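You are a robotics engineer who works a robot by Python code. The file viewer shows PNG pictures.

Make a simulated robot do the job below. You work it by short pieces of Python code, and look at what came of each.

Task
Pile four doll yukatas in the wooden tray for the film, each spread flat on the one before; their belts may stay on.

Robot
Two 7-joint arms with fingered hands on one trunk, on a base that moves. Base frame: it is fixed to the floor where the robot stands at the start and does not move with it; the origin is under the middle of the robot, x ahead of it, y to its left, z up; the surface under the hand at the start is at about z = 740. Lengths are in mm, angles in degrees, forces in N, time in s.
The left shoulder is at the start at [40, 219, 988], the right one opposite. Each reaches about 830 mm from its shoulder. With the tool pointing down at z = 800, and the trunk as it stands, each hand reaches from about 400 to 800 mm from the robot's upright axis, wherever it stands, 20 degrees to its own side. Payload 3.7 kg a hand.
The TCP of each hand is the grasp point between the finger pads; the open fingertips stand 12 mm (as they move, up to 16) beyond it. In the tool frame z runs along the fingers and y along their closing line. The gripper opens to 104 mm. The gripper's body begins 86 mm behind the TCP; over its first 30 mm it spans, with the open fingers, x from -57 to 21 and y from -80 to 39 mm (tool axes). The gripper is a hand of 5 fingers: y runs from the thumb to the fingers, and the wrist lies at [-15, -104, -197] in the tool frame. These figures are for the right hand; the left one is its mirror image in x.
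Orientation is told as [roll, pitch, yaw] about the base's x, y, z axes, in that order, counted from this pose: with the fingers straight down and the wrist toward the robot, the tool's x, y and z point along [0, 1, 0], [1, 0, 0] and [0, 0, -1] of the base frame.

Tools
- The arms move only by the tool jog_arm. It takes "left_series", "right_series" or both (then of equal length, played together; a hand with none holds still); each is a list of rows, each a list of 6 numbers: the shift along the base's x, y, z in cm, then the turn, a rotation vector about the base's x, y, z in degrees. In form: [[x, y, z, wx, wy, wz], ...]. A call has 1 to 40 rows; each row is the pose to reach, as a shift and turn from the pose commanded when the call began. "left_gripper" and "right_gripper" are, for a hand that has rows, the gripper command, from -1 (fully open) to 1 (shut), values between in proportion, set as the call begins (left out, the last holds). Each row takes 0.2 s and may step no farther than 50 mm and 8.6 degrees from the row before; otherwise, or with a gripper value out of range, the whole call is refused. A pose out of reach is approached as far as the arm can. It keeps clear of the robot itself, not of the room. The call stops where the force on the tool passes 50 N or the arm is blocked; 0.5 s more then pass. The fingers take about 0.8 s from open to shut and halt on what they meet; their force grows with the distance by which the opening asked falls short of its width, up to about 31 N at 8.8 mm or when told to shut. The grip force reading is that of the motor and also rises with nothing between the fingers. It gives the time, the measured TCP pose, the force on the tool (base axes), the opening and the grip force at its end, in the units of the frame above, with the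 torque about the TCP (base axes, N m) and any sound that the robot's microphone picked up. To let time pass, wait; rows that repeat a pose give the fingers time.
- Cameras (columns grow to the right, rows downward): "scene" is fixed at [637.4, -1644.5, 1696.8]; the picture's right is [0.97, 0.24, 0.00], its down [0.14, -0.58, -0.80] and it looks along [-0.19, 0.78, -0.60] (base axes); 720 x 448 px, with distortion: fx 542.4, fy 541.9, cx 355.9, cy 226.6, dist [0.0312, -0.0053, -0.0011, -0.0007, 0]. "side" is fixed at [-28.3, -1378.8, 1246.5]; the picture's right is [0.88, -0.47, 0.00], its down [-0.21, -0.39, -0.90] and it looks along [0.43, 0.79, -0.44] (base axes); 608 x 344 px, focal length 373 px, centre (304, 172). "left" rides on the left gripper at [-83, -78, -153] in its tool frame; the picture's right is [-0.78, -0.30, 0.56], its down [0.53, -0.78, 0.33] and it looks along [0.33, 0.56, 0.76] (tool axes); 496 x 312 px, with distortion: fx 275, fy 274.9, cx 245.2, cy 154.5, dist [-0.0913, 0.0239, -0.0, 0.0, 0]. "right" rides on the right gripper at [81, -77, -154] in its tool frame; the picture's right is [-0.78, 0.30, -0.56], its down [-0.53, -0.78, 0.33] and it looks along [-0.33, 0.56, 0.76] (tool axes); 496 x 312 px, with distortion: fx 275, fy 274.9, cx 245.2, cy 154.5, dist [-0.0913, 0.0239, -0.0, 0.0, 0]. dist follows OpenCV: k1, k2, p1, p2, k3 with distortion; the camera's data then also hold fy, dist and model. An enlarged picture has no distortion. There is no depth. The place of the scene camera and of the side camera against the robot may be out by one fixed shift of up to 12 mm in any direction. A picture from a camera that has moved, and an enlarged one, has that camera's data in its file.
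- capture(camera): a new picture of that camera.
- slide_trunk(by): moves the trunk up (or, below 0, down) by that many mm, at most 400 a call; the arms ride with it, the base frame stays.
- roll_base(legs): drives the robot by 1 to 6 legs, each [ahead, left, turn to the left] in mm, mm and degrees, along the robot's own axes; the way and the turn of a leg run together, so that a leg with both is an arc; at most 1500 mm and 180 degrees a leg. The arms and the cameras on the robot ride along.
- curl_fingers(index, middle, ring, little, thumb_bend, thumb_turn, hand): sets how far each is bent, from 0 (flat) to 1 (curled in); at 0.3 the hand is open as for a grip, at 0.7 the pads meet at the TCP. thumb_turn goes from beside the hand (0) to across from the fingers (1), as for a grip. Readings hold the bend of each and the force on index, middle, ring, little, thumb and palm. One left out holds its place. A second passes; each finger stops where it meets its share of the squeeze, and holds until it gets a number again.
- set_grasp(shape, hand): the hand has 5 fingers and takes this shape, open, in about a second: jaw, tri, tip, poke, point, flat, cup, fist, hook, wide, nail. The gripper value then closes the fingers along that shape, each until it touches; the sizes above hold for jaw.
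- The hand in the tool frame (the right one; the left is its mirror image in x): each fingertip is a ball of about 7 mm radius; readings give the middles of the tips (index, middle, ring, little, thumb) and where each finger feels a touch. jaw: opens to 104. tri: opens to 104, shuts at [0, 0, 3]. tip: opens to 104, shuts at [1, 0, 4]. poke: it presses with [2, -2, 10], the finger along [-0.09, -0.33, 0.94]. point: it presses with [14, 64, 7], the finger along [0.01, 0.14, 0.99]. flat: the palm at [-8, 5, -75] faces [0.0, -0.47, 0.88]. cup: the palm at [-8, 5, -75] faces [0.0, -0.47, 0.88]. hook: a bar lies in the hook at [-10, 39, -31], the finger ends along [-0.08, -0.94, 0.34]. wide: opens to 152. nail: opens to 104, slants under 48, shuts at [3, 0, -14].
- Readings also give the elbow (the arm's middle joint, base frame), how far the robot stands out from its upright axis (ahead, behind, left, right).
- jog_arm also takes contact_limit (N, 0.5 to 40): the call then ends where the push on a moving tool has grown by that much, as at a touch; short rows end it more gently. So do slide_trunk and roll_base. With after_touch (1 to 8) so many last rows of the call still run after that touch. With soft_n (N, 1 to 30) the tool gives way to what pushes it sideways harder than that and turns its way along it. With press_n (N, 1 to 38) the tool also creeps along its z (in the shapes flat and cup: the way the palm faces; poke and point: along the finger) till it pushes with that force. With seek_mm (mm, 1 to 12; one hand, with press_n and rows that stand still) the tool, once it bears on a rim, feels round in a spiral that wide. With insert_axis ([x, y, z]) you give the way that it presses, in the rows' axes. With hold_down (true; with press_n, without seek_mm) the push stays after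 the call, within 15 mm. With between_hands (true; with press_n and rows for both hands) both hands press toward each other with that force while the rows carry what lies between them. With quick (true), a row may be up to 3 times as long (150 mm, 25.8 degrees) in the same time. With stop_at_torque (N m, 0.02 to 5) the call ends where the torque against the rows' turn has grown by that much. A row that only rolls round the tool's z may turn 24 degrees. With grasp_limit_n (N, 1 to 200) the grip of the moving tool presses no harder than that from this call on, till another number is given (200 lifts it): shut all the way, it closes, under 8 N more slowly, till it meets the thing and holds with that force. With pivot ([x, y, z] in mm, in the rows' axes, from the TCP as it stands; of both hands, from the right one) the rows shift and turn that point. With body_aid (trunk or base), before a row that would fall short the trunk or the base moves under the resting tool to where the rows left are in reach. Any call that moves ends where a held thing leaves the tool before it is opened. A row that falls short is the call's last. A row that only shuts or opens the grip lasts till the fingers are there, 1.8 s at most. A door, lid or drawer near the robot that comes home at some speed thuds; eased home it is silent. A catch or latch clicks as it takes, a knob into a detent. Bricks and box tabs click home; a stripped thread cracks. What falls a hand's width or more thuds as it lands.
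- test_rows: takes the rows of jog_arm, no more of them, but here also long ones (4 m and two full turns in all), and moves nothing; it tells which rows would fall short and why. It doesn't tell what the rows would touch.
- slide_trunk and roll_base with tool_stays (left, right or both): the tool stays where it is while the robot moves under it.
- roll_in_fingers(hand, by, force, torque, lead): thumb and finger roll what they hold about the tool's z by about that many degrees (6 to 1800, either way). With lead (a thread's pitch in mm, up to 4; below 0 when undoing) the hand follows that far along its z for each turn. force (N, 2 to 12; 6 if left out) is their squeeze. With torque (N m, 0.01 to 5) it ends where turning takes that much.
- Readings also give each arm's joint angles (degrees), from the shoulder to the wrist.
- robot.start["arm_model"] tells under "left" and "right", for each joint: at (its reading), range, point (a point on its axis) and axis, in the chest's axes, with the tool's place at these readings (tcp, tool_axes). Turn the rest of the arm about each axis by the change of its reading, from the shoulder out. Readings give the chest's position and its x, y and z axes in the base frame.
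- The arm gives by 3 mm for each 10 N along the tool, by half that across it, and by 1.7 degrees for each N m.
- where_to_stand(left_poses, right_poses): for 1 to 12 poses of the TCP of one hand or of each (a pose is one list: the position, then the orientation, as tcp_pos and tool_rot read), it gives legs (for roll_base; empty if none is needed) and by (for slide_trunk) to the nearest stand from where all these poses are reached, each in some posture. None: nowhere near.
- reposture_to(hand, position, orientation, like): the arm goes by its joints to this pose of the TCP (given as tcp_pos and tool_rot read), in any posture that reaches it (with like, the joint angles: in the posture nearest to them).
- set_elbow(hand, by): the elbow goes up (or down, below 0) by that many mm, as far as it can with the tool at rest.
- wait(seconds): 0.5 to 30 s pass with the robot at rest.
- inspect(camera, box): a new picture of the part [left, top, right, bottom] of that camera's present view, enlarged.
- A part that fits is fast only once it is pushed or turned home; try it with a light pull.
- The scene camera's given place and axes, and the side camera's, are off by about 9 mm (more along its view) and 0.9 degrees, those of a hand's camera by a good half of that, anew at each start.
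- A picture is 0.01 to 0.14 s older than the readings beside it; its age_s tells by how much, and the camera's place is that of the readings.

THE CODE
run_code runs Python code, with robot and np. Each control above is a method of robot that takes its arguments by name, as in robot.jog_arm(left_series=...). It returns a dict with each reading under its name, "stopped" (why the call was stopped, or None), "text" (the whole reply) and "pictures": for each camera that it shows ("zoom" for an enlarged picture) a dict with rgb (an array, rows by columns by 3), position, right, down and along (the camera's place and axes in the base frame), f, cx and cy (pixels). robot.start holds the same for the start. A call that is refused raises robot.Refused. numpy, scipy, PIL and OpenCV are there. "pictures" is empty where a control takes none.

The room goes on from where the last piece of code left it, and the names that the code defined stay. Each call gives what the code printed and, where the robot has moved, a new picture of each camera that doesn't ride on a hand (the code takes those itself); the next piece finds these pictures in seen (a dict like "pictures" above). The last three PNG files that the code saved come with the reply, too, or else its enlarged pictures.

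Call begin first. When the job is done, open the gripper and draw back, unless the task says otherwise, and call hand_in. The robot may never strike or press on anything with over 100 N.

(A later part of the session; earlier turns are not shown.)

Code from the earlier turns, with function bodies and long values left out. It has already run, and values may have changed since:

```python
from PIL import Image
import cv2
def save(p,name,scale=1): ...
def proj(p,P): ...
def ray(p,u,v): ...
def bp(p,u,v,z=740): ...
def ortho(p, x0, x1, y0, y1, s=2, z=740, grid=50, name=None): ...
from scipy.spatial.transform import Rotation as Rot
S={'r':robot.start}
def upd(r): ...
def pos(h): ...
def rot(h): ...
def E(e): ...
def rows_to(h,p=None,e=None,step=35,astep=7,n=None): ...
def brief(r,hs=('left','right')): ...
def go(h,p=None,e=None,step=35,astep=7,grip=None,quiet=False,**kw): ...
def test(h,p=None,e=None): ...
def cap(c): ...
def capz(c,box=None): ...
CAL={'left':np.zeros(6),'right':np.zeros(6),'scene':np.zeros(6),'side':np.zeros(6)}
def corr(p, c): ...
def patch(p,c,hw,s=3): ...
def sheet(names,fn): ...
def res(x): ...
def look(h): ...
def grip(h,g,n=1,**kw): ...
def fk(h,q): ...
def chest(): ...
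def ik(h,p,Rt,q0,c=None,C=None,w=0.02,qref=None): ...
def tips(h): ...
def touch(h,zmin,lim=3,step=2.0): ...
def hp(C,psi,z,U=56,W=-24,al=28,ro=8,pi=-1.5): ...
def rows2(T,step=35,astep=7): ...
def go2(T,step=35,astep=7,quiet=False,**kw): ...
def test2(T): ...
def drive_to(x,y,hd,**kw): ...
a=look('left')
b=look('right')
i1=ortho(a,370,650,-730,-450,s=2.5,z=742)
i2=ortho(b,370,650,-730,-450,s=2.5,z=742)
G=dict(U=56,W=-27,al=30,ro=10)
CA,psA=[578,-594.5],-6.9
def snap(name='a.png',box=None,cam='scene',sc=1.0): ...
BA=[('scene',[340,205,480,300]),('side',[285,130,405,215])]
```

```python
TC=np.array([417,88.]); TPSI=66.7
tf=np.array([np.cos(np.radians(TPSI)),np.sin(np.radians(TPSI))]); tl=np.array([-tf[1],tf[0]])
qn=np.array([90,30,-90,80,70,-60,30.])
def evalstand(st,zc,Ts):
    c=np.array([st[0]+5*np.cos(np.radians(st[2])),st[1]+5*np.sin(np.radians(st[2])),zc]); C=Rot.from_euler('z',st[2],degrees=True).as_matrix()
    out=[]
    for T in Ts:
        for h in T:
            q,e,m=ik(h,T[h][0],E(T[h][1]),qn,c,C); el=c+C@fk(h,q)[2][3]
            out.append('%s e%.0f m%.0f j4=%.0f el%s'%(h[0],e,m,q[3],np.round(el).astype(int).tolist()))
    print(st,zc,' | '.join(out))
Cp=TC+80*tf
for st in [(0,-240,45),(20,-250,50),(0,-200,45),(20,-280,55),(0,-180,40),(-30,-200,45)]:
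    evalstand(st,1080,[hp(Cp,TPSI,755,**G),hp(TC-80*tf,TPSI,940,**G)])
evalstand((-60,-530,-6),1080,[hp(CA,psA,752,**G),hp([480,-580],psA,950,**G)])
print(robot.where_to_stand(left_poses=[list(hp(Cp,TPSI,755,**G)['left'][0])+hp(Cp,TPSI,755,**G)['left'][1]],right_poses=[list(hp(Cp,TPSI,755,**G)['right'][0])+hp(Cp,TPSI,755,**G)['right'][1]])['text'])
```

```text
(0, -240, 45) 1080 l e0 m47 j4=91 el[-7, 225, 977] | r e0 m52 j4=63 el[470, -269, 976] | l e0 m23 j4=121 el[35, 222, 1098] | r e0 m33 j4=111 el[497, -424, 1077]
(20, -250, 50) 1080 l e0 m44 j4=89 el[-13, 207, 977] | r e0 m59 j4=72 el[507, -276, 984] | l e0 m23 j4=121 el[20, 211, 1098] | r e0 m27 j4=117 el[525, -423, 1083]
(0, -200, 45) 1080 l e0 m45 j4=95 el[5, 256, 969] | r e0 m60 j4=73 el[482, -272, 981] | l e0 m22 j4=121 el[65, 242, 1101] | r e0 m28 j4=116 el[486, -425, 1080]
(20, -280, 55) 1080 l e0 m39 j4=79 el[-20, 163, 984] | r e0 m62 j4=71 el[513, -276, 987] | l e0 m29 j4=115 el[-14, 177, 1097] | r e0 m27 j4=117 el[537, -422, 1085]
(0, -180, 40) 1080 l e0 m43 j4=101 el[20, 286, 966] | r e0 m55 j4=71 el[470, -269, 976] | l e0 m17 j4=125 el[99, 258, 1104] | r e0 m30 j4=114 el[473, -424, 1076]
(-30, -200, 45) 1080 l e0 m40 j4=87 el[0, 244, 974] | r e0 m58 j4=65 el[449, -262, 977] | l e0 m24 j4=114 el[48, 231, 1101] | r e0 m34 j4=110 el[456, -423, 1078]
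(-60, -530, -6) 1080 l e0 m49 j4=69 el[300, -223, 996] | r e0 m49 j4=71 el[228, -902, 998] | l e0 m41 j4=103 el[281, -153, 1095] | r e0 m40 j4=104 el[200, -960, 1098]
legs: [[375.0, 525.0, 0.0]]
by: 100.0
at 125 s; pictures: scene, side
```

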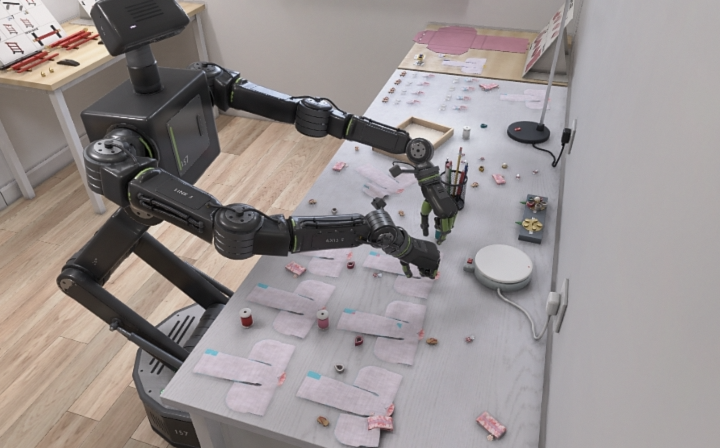

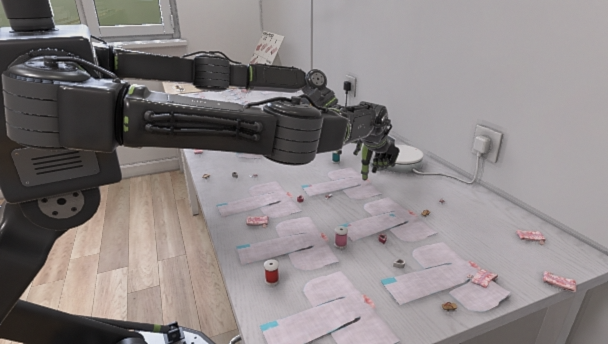

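```python
go2(hp([470,-600],-3,880,U=70,W=-27,al=30,ro=10))
drive_to(-60,-535,-6)
print(test2(hp(CA,psA,750,**G)).split('\n')[0])
go2(hp(CA,psA,830,U=62,W=-27,al=30,ro=10))
go2(hp(CA,psA,768,**G),step=10,contact_limit=6)
print(S['r']['left_elbow'],S['r']['right_elbow'],S['r']['left_joint angles'],S['r']['right_joint angles'])
snap('a.png',BA);
```

```text
t=127.2 stopped=None
 left pos [444.8, -528.2, 880.3] rot [-10.1, -1.6, -32.9] F [0.2, 0.4, -0.2] gap 33.0 ff 0.0
 right pos [439.8, -668.8, 880.1] rot [10.1, -1.2, 26.7] F [-0.6, 1.2, -0.3] gap 30.4 ff 0.1
t=131.7 stopped=stopped in leg 1: the robot was blocked (the scanner: something stands in the base's way); the commanded pose is now the measured one
 left pos [504.8, -488.6, 880.2] rot [-10.1, -1.6, -32.9] F [0.4, 0.1, 1.0] gap 33.0 ff 0.1
 right pos [499.4, -629.5, 879.2] rot [10.1, -1.2, 26.7] F [0.3, 0.2, -1.0] gap 30.4 ff 0.1
[-75.5, -548.0, 0.3]
every row is in reach
t=133.5 stopped=None
 left pos [558.3, -530.4, 829.6] rot [-9.9, -1.4, -37.1] F [0.3, -0.8, -0.2] gap 33.0 ff 0.0
 right pos [545.1, -653.0, 831.1] rot [9.7, -1.4, 23.2] F [-0.3, 0.1, -0.1] gap 30.4 ff 0.0
t=136.4 stopped=None
 left pos [558.2, -535.8, 770.3] rot [-9.9, -1.3, -36.5] F [0.6, -0.8, -0.2] gap 33.0 ff 0.1
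 right pos [544.1, -647.2, 767.3] rot [10.3, -1.4, 23.3] F [-0.2, -0.5, 0.2] gap 30.4 ff 0.0
[261.4, -274.4, 1027.0] [236.1, -911.1, 1036.4] [75.9, 13.9, -92.2, 50.8, 94.4, -38.7, -2.3] [76.3, 30.0, -95.0, 70.3, 76.0, -35.5, 26.1]
at 136 s; pictures: scene, side, a.png
```

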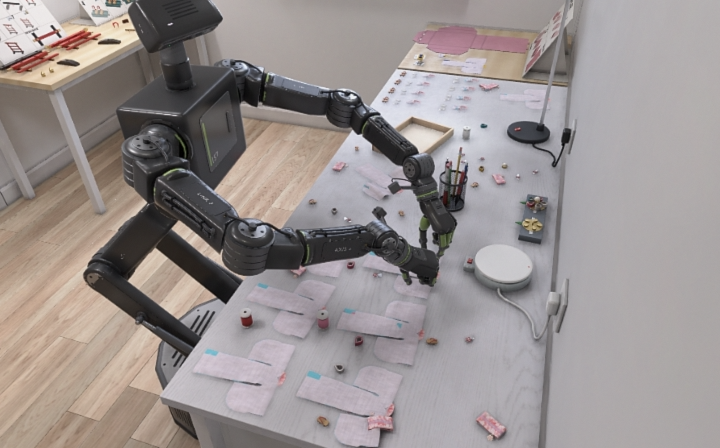

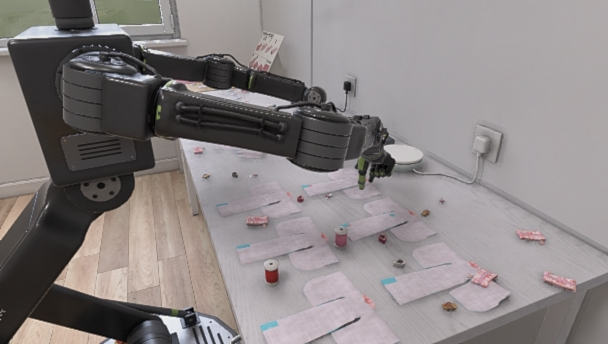

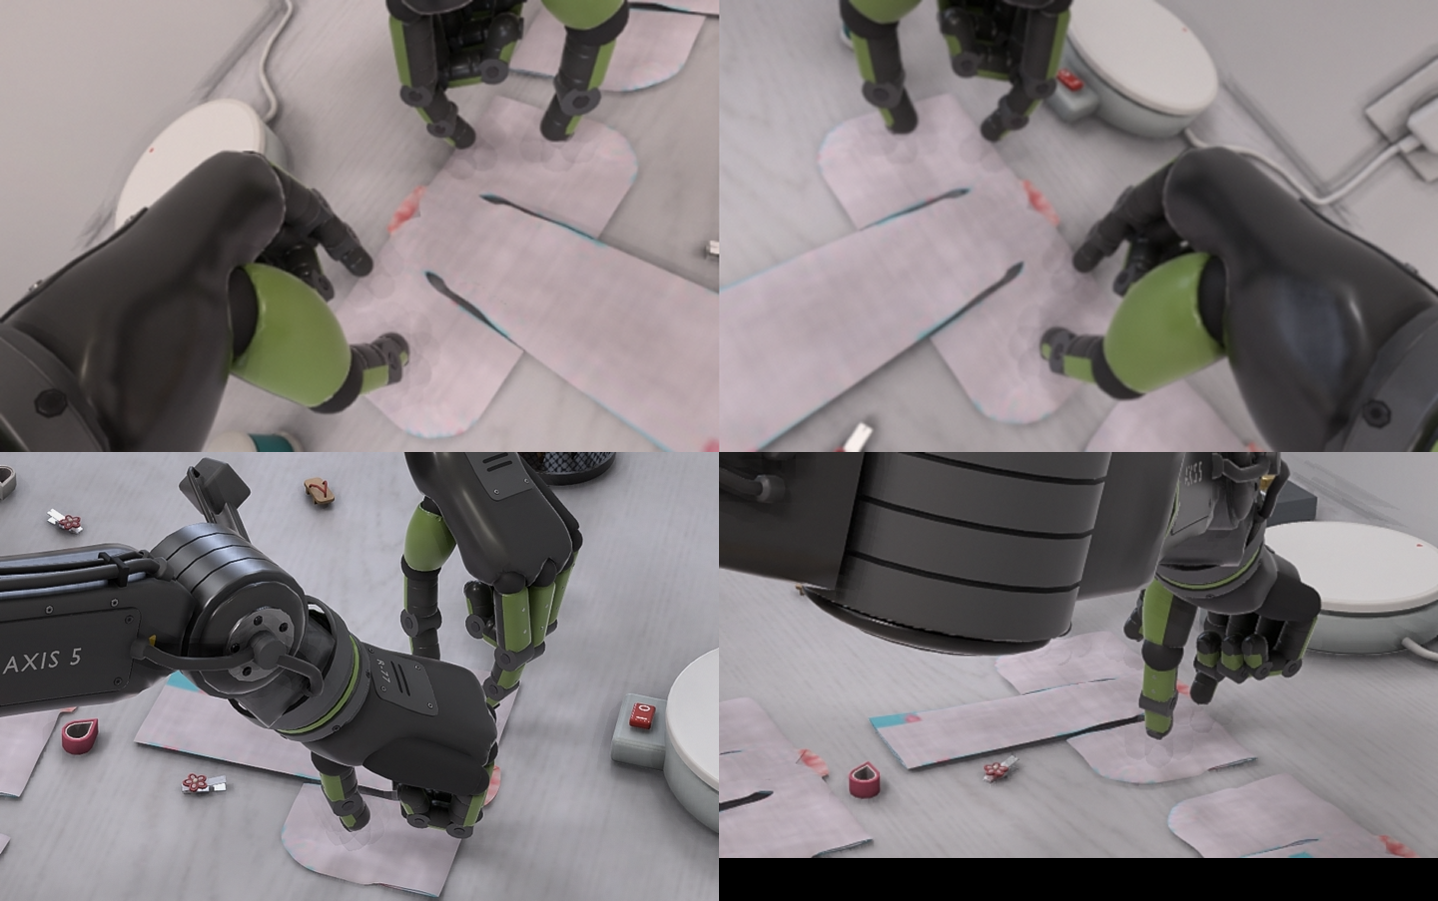

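```python
go2(hp(CA,psA,757,**G),step=4)
Z6=[[0]*6]
r=upd(robot.jog_arm(left_series=Z6*5,right_series=Z6*5,press_n=3)); brief(r)
def ff():
    for h in ['left','right']: print(h,S['r'][h+'_finger forces'],np.round(tips(h)[[0,4]],1).tolist())
ff(); print([l for l in r['text'].split('\n') if not l.startswith(('left_','right_'))])
snap('a.png',BA);
```

```text
t=137.7 stopped=None
 left pos [557.9, -536.5, 756.2] rot [-10.1, -1.6, -37.1] F [1.0, 0.2, -0.5] gap 33.0 ff 0.1
 right pos [544.0, -647.3, 757.5] rot [10.2, -1.6, 22.7] F [-0.5, 0.4, 0.2] gap 30.4 ff 0.1
t=138.9 stopped=None
 left pos [556.3, -535.8, 752.8] rot [-10.1, -1.6, -37.0] F [1.5, 0.6, 3.1] gap 33.2 ff 0.1
 right pos [545.4, -646.3, 753.8] rot [10.1, -1.7, 22.7] F [-0.6, -1.0, 3.4] gap 30.8 ff 0.0
left [0.0, 0.1, 0.0, 0.1, 0.1, 0.0] [[573.8, -549.9, 749.4], [535.9, -522.3, 749.1]]
right [0.0, 0.1, 0.0, 0.1, 0.0, 0.0] [[566.6, -636.8, 750.9], [523.0, -654.2, 750.7]]
['t: 138.9', "left joints allow a turn about the tool's z of: [20.0, 0.0]", "right joints allow a turn about the tool's z of: [100.0, 0.0]", 'trunk travel left (down, up): [-347.0, 125.0]', 'robot x, y, heading: [-75.5, -548.0, 0.3]', 'stands out: [701.0, 377.0, 338.0, 425.0]', 'chest position: [-78.5, -550.7, 1106.0]', 'chest axes: [[1.0, 0.0037, -0.0022], [-0.0037, 1.0, 0.0005], [0.0022, -0.0005, 1.0]]', 'stops so far: 1']
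at 139 s; pictures: scene, side, a.png
```

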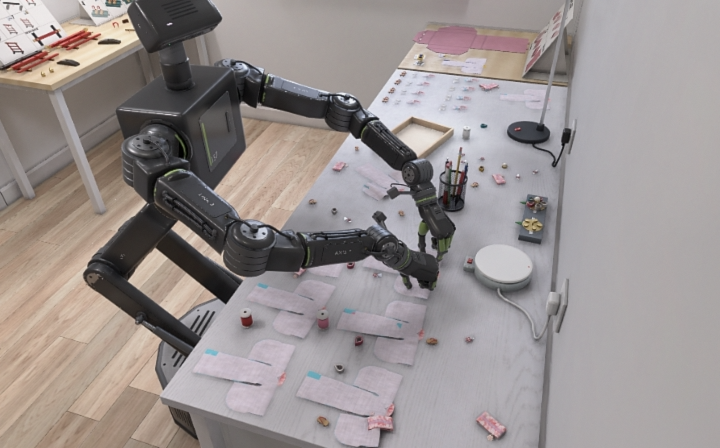

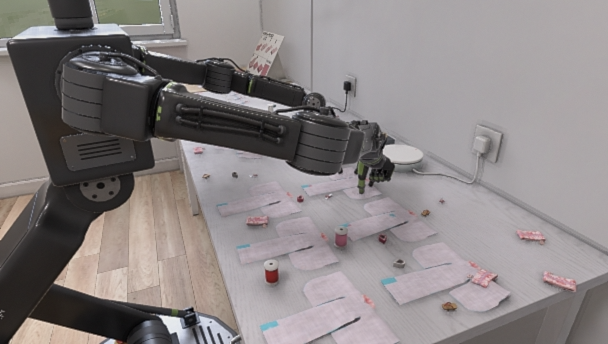

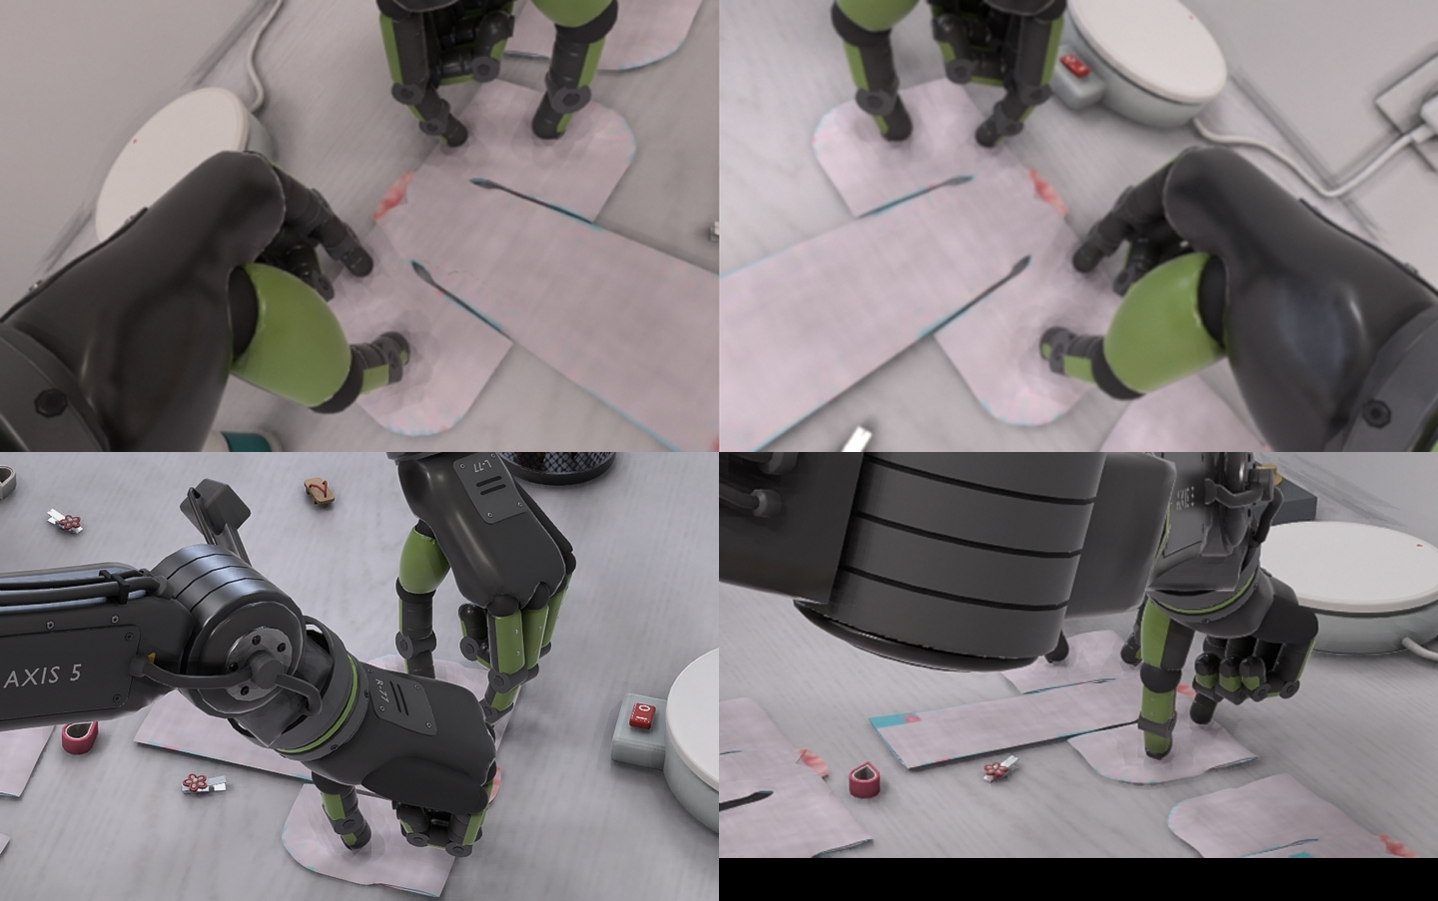

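```python
r=upd(robot.jog_arm(left_series=Z6*6,right_series=Z6*6,left_gripper=1,right_gripper=1,press_n=3)); brief(r); ff()
snap('a.png',BA);
```

```text
t=140.6 stopped=None
 left pos [556.0, -535.9, 752.5] rot [-10.1, -1.7, -37.0] F [0.5, -0.2, 1.6] gap 7.0 ff 15.5
 right pos [543.5, -646.5, 754.5] rot [10.2, -1.7, 22.7] F [-1.2, -0.6, 4.6] gap 0.0 ff 10.9
left [0.0, 0.1, 0.0, 0.0, 0.0, 0.1] [[556.2, -538.8, 749.0], [542.0, -526.4, 750.0]]
right [0.1, 0.1, 0.0, 0.0, 0.1, 0.1] [[547.0, -641.8, 751.6], [536.9, -648.5, 749.0]]
at 142 s; pictures: scene, side, a.png
```

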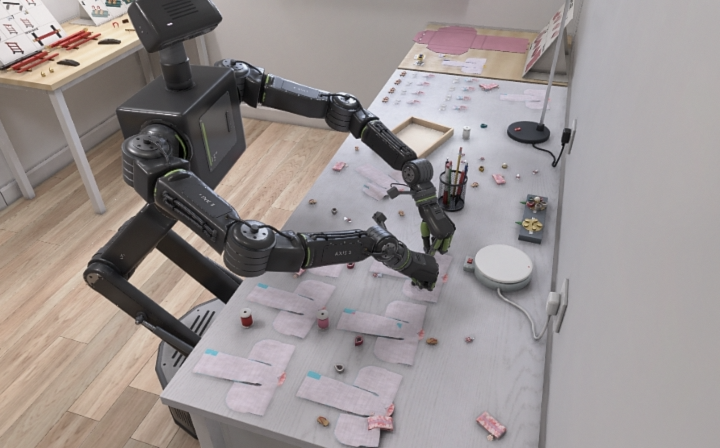

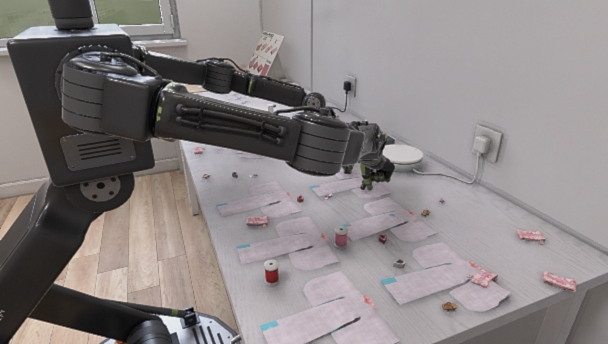

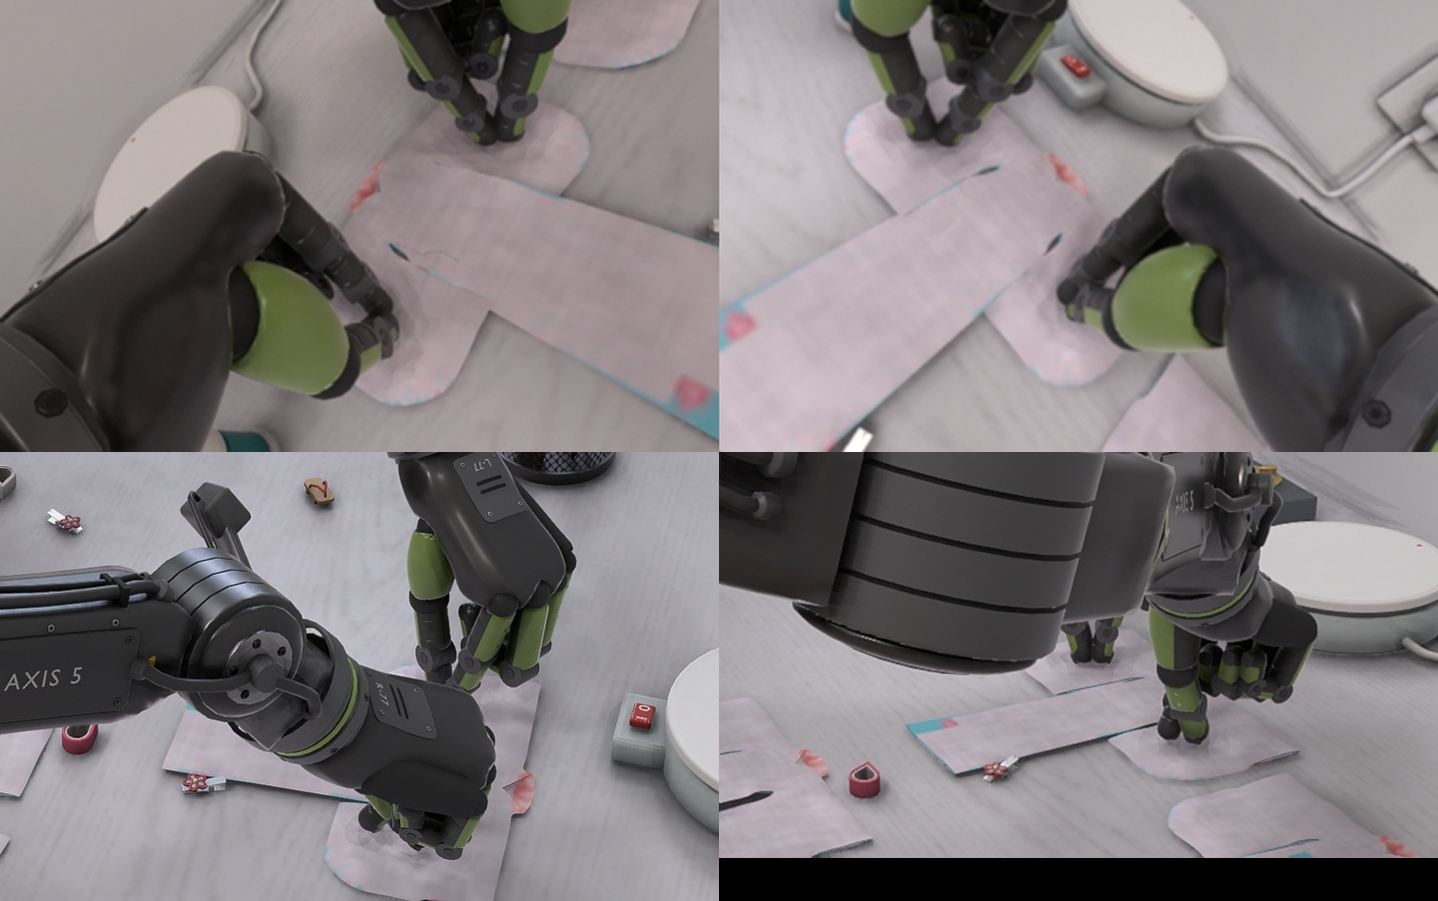

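```python
def both(d,n,**kw):
    rows=[[d[0]*i/n/10,d[1]*i/n/10,d[2]*i/n/10,0,0,0] for i in range(1,n+1)]
    r=upd(robot.jog_arm(left_series=rows,right_series=rows,**kw)); brief(r); return r
r=both([0,0,18],4); ff()
a,b=snap('a.png',BA);
i1=ortho(a,370,650,-730,-450,s=2.5,z=742); i2=ortho(b,370,650,-730,-450,s=2.5,z=742)
Image.fromarray(np.hstack([i1,i2])).save('b.png')
```

```text
t=145.4 stopped=None
 left pos [557.7, -535.7, 769.7] rot [-10.1, -1.7, -37.0] F [0.2, 0.3, -1.0] gap 0.0 ff 31.1
 right pos [542.9, -647.0, 771.0] rot [10.1, -1.6, 22.7] F [0.4, -0.4, 0.6] gap 0.0 ff 31.4
left [0.0, 0.0, 0.1, 0.0, 0.0, 0.1] [[549.3, -533.4, 769.9], [565.0, -532.3, 769.4]]
right [0.0, 0.0, 0.0, 0.1, 0.1, 0.0] [[536.7, -647.4, 770.1], [547.0, -652.8, 768.7]]
at 147 s; pictures: scene, side, a.png, b.png
```

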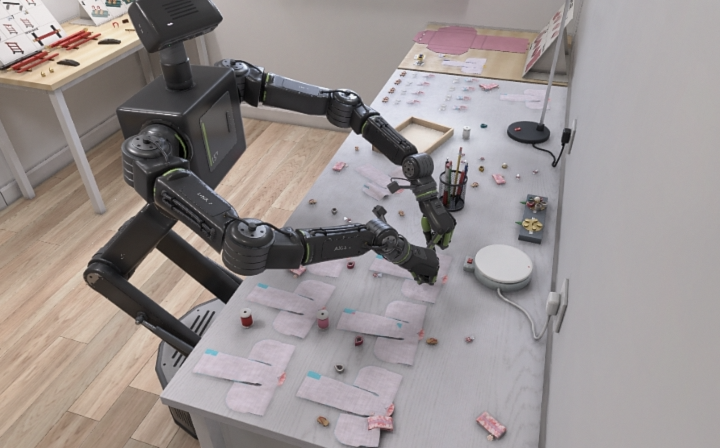

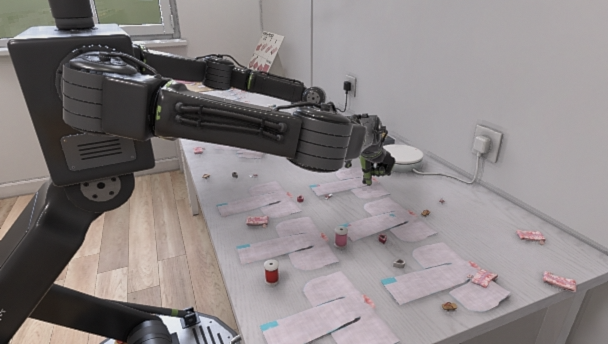

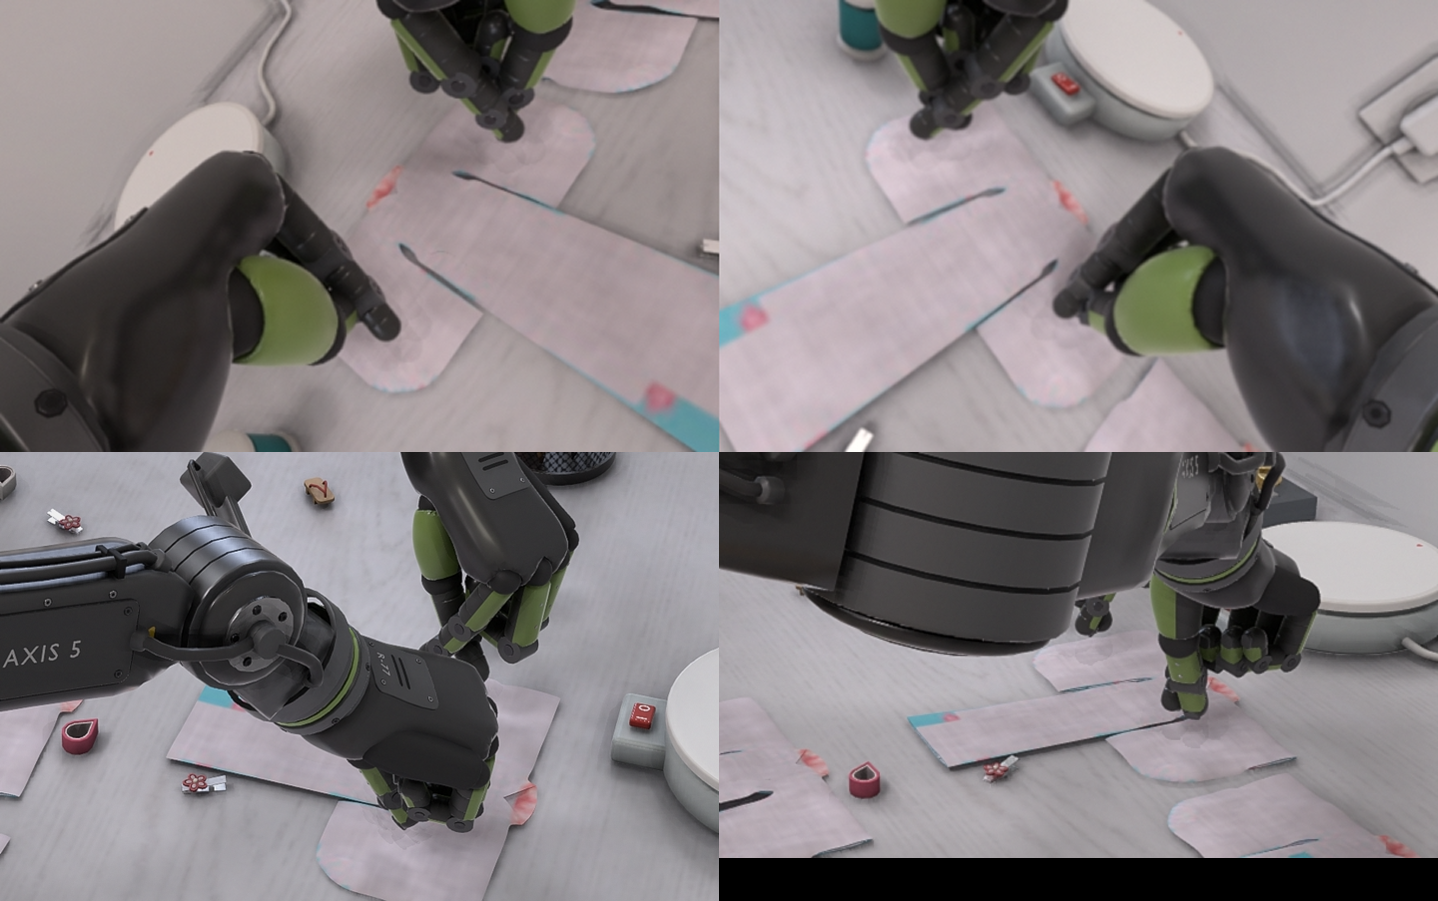

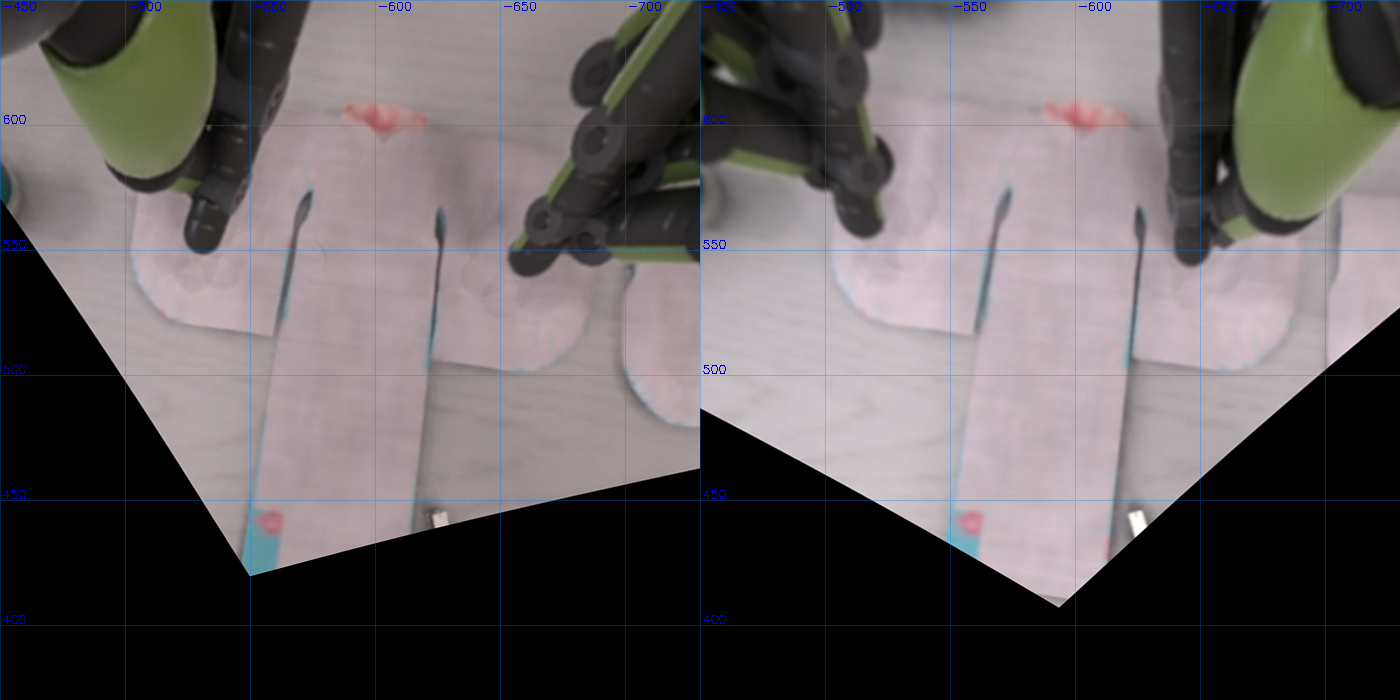

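```python
both([0,0,50],3,left_gripper=0.2,right_gripper=0.2)
go2({'left':([480,-400,860],[-15,-5,-55]),'right':([530,-610,830],[0,0,-7.5])})
upd(robot.set_grasp(shape='tri',hand='right'))
r=grip('right',-0.35); print(r['right_finger_gap'],r['right_fingertips'])
def fl(psi): 
    c,s=np.cos(np.radians(psi)),np.sin(np.radians(psi)); return np.array([c,s]),np.array([-s,c])
CA,psA=np.array([600,-602.]),-7.5
f,l=fl(psA); P=CA-65*f
go('right',[*P,775],[0,-1,psA],step=20)
go('right',[*P,757],[0,-1,psA],step=5)
r=upd(robot.jog_arm(right_series=Z6*6,press_n=6)); brief(r); ff()
snap('a.png',BA);
```

```text
t=150.0 stopped=None
 left pos [557.3, -535.3, 819.4] rot [-10.1, -1.7, -37.0] F [-0.6, 0.2, -0.2] gap 40.9 ff 0.1
 right pos [544.8, -646.0, 819.0] rot [10.1, -1.7, 22.7] F [0.6, 0.3, 0.0] gap 39.0 ff 0.1
t=151.5 stopped=None
 left pos [480.2, -400.4, 860.7] rot [-15.1, -5.2, -55.3] F [0.1, -0.4, 0.1] gap 42.3 ff 0.1
 right pos [529.6, -609.6, 830.5] rot [0.0, -0.2, -7.5] F [-0.2, -0.2, 0.5] gap 39.9 ff 0.1
68.9 [[9.4, 42.3, 3.2], [-9.6, 42.4, 3.6], [-24.4, -7.8, -56.6], [-37.4, -7.4, -62.3], [-0.4, -42.7, 2.1]]
t=155.5 stopped=None
 right pos [536.5, -592.4, 774.5] rot [-0.3, -0.7, -7.3] F [0.0, -1.1, -0.1] gap 68.9 ff 0.0
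t=156.8 stopped=None
 right pos [534.9, -594.6, 757.4] rot [-0.2, -1.1, -7.7] F [0.6, 0.6, -0.1] gap 68.9 ff 0.0
t=158.5 stopped=None
 left pos [479.1, -399.9, 860.0] rot [-15.1, -5.2, -55.2] F [0.8, 0.4, 0.2] gap 42.3 ff 0.0
 right pos [536.6, -595.5, 752.6] rot [-0.1, -0.8, -7.8] F [1.0, -1.1, 7.3] gap 71.7 ff 7.7
left [0.0, 0.1, 0.1, 0.0, 0.0, 0.0] [[493.2, -422.0, 858.9], [462.6, -376.9, 854.6]]
right [0.0, 0.0, 0.1, 0.1, 0.0, 0.1] [[579.8, -591.9, 750.0], [494.0, -590.1, 748.7]]
at 158 s; pictures: scene, side, a.png
```

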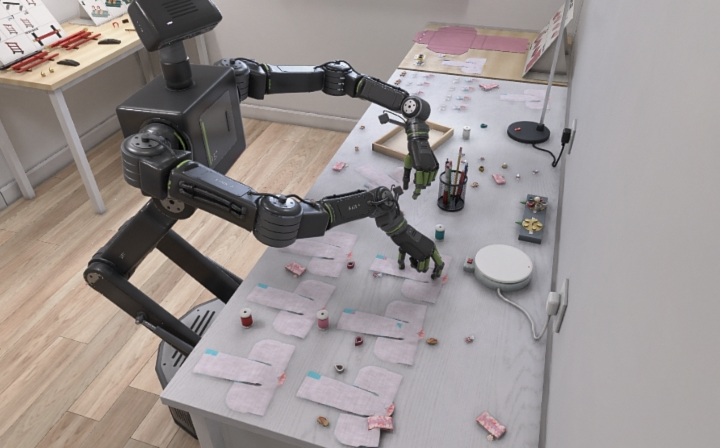

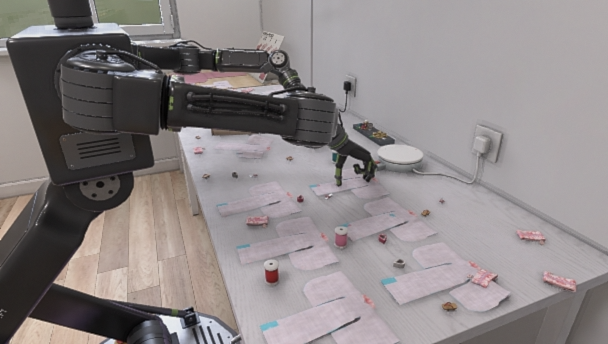

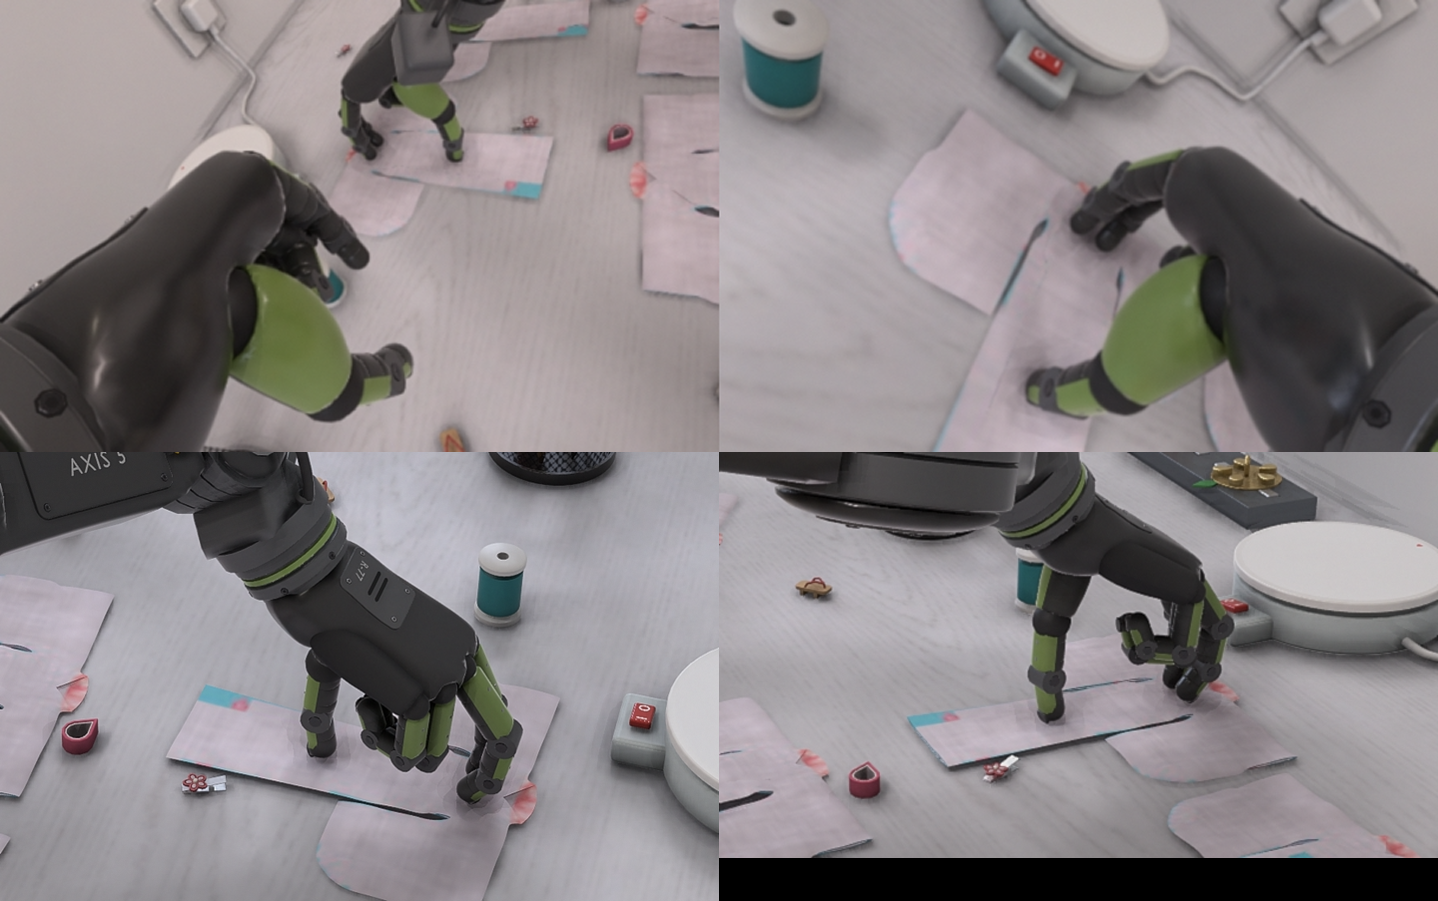

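```python
r=upd(robot.jog_arm(right_series=Z6*4,right_gripper=0.1,press_n=6)); brief(r,('right',)); ff(); print(r['right_ft_torque'],r['right_fingertips'])
snap('a.png',BA);
```

```text
t=160.6 stopped=None
 right pos [535.6, -594.0, 751.9] rot [0.2, -1.4, -7.8] F [1.0, 1.1, 6.6] gap 16.4 ff 0.7
left [0.1, 0.0, 0.0, 0.1, 0.0, 0.0] [[493.5, -421.7, 859.3], [462.9, -376.6, 855.0]]
right [0.1, 0.0, 0.0, 0.1, 0.0, 0.0] [[549.8, -588.4, 749.0], [523.8, -592.6, 749.4]]
[0.0, 0.08, -0.02] [[7.5, 13.2, 3.2], [-8.7, 13.7, 3.4], [-24.5, -5.6, -59.3], [-36.5, -8.2, -64.3], [-0.2, -11.9, 2.2]]
at 161 s; pictures: scene, side, a.png
```

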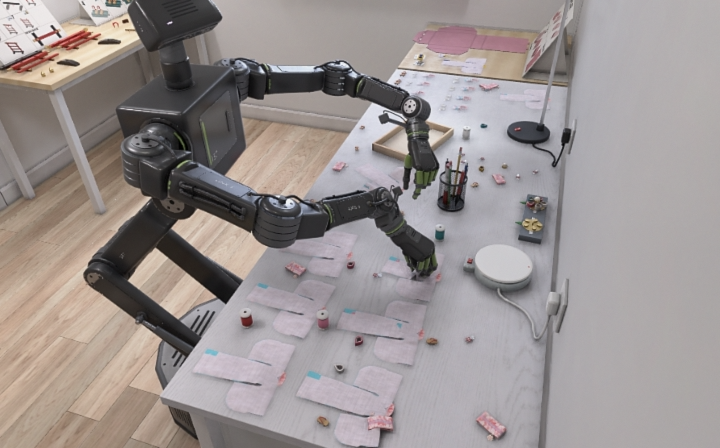

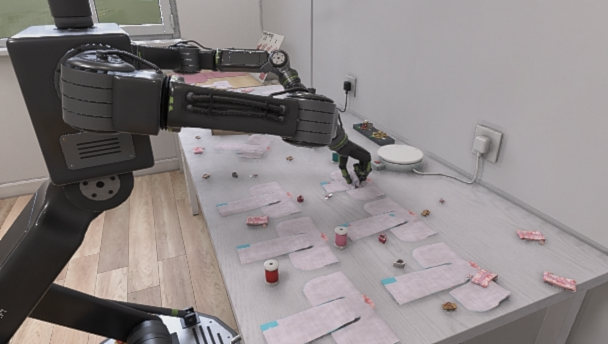

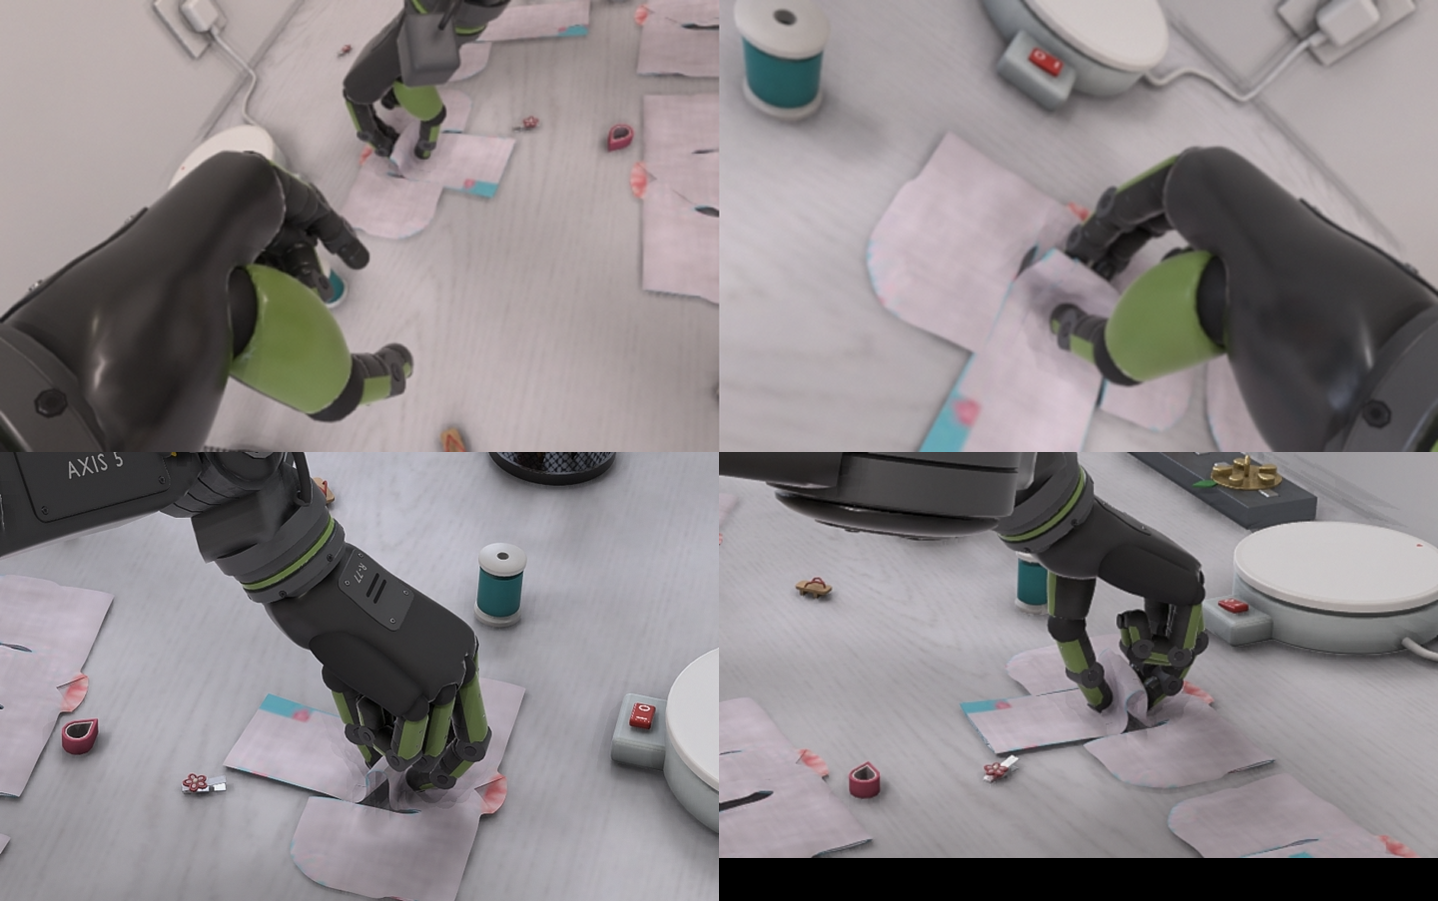

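```python
r=upd(robot.jog_arm(right_series=Z6*5,right_gripper=1,press_n=3,grasp_limit_n=12)); brief(r,('right',)); ff(); print(r['right_fingertips'])
p0=pos('right')
go('right',p0+[0,0,35],None,step=7); ff(); print(S['r']['right_fingertips'])
snap('a.png',BA);
```

```text
t=162.3 stopped=None
 right pos [534.9, -594.3, 753.2] rot [0.1, -1.3, -7.8] F [0.0, -0.1, 3.9] gap 8.8 ff 11.6
left [0.0, 0.0, 0.0, 0.0, 0.1, 0.1] [[493.7, -421.6, 859.4], [463.1, -376.5, 855.1]]
right [0.0, 0.1, 0.0, 0.0, 0.0, 0.0] [[543.9, -587.0, 751.6], [528.6, -592.2, 752.0]]
[[8.5, 7.9, 1.8], [-9.3, 7.1, 2.0], [-24.5, -4.6, -65.2], [-37.6, -5.6, -70.7], [1.2, -6.5, 1.1]]
t=163.8 stopped=None
 right pos [534.1, -595.4, 786.5] rot [0.1, -1.2, -7.7] F [0.5, 0.4, 0.0] gap 5.2 ff 12.1
left [0.0, 0.0, 0.0, 0.1, 0.0, 0.0] [[493.8, -421.6, 859.2], [463.2, -376.5, 854.9]]
right [0.0, 0.0, 0.0, 0.1, 0.0, 0.0] [[542.2, -588.4, 783.3], [527.8, -593.3, 785.3]]
[[8.0, 7.0, 3.4], [-9.5, 7.2, 3.6], [-24.5, -4.6, -65.2], [-37.6, -5.6, -70.7], [1.2, -6.5, 1.1]]
at 164 s; pictures: scene, side, a.png
```

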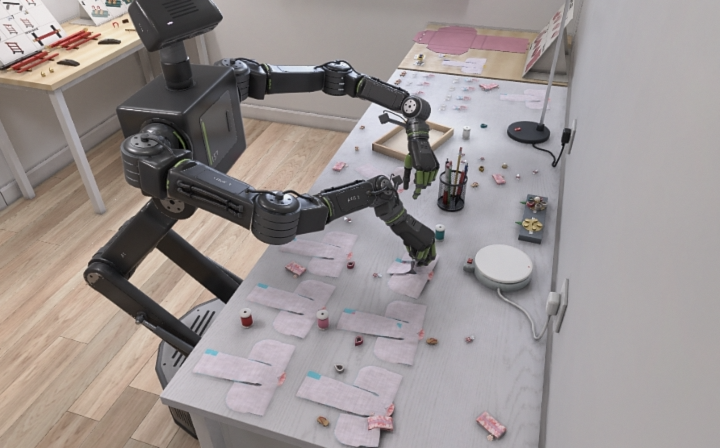

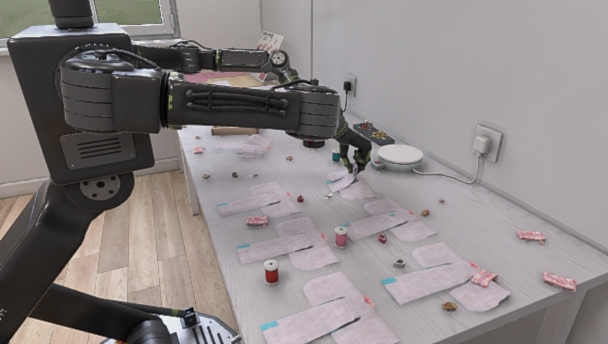

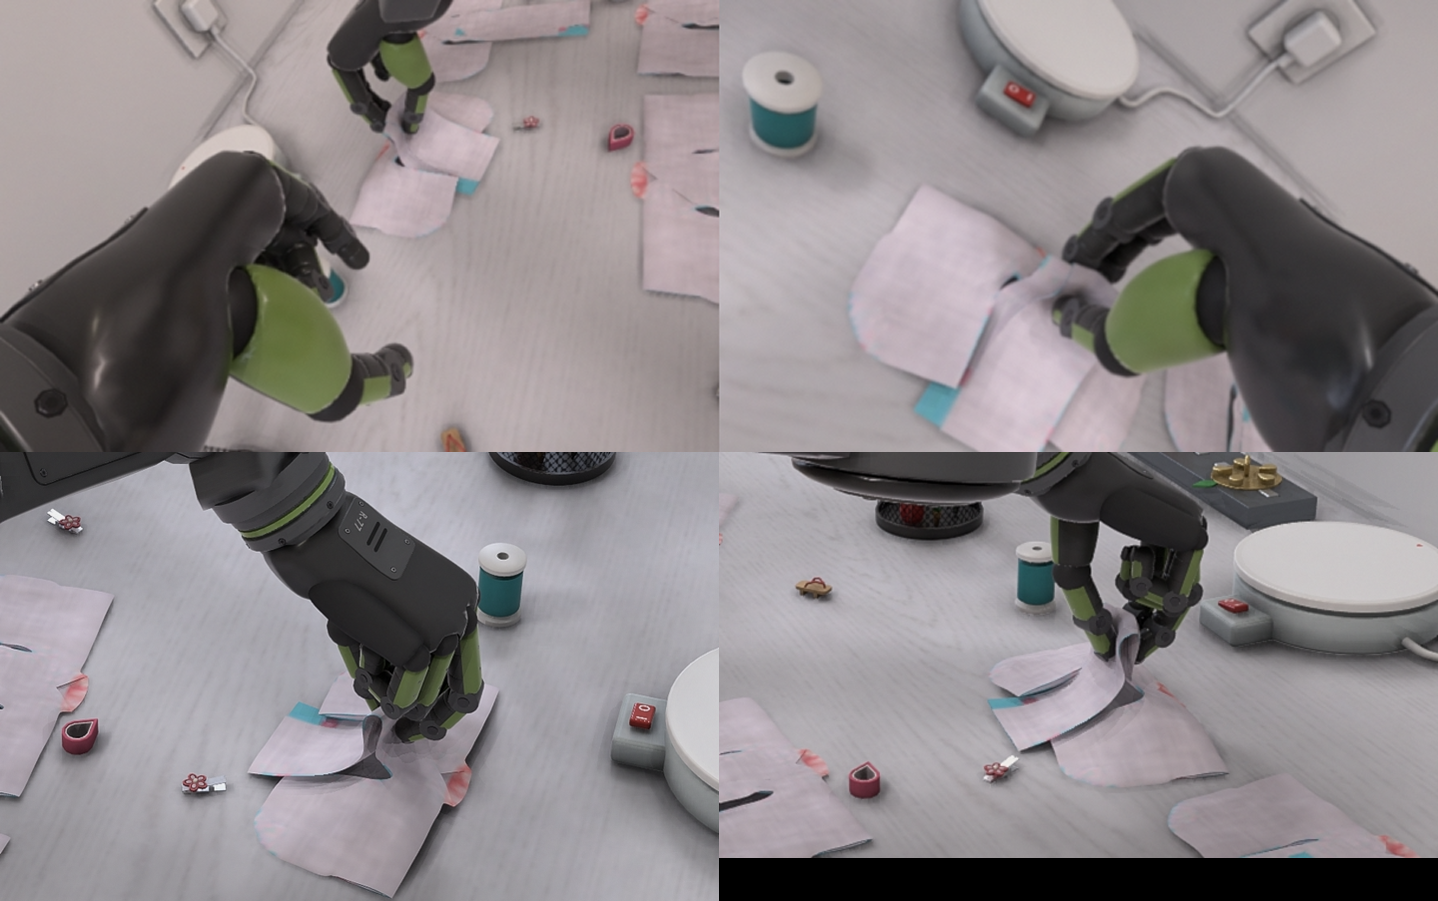

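```python
go('right',pos('right')+[0,0,35],None,step=7)
BB=[('scene',[340,185,480,290]),('side',[285,110,405,205])]
snap('a.png',BB)
go('right',pos('right')+[0,0,55],None,step=8); ff(); print(S['r']['right_fingertips'])
snap('b.png',BB);
```

```text
t=165.1 stopped=None
 right pos [534.8, -595.5, 820.9] rot [0.0, -1.2, -7.7] F [-0.1, 1.1, 0.8] gap 5.3 ff 12.0
t=166.8 stopped=None
 right pos [536.3, -594.6, 874.5] rot [0.1, -1.2, -7.7] F [0.3, 0.4, -0.4] gap 5.3 ff 11.8
left [0.0, 0.0, 0.1, 0.1, 0.0, 0.0] [[493.6, -421.7, 859.4], [463.0, -376.6, 855.1]]
right [0.1, 0.0, 0.0, 0.1, 0.1, 0.0] [[544.8, -587.8, 872.1], [530.0, -592.5, 873.3]]
[[7.9, 7.5, 2.6], [-9.5, 7.2, 3.6], [-24.5, -4.6, -65.2], [-37.6, -5.6, -70.7], [1.2, -6.5, 1.1]]
at 168 s; pictures: scene, side, a.png, b.png
```

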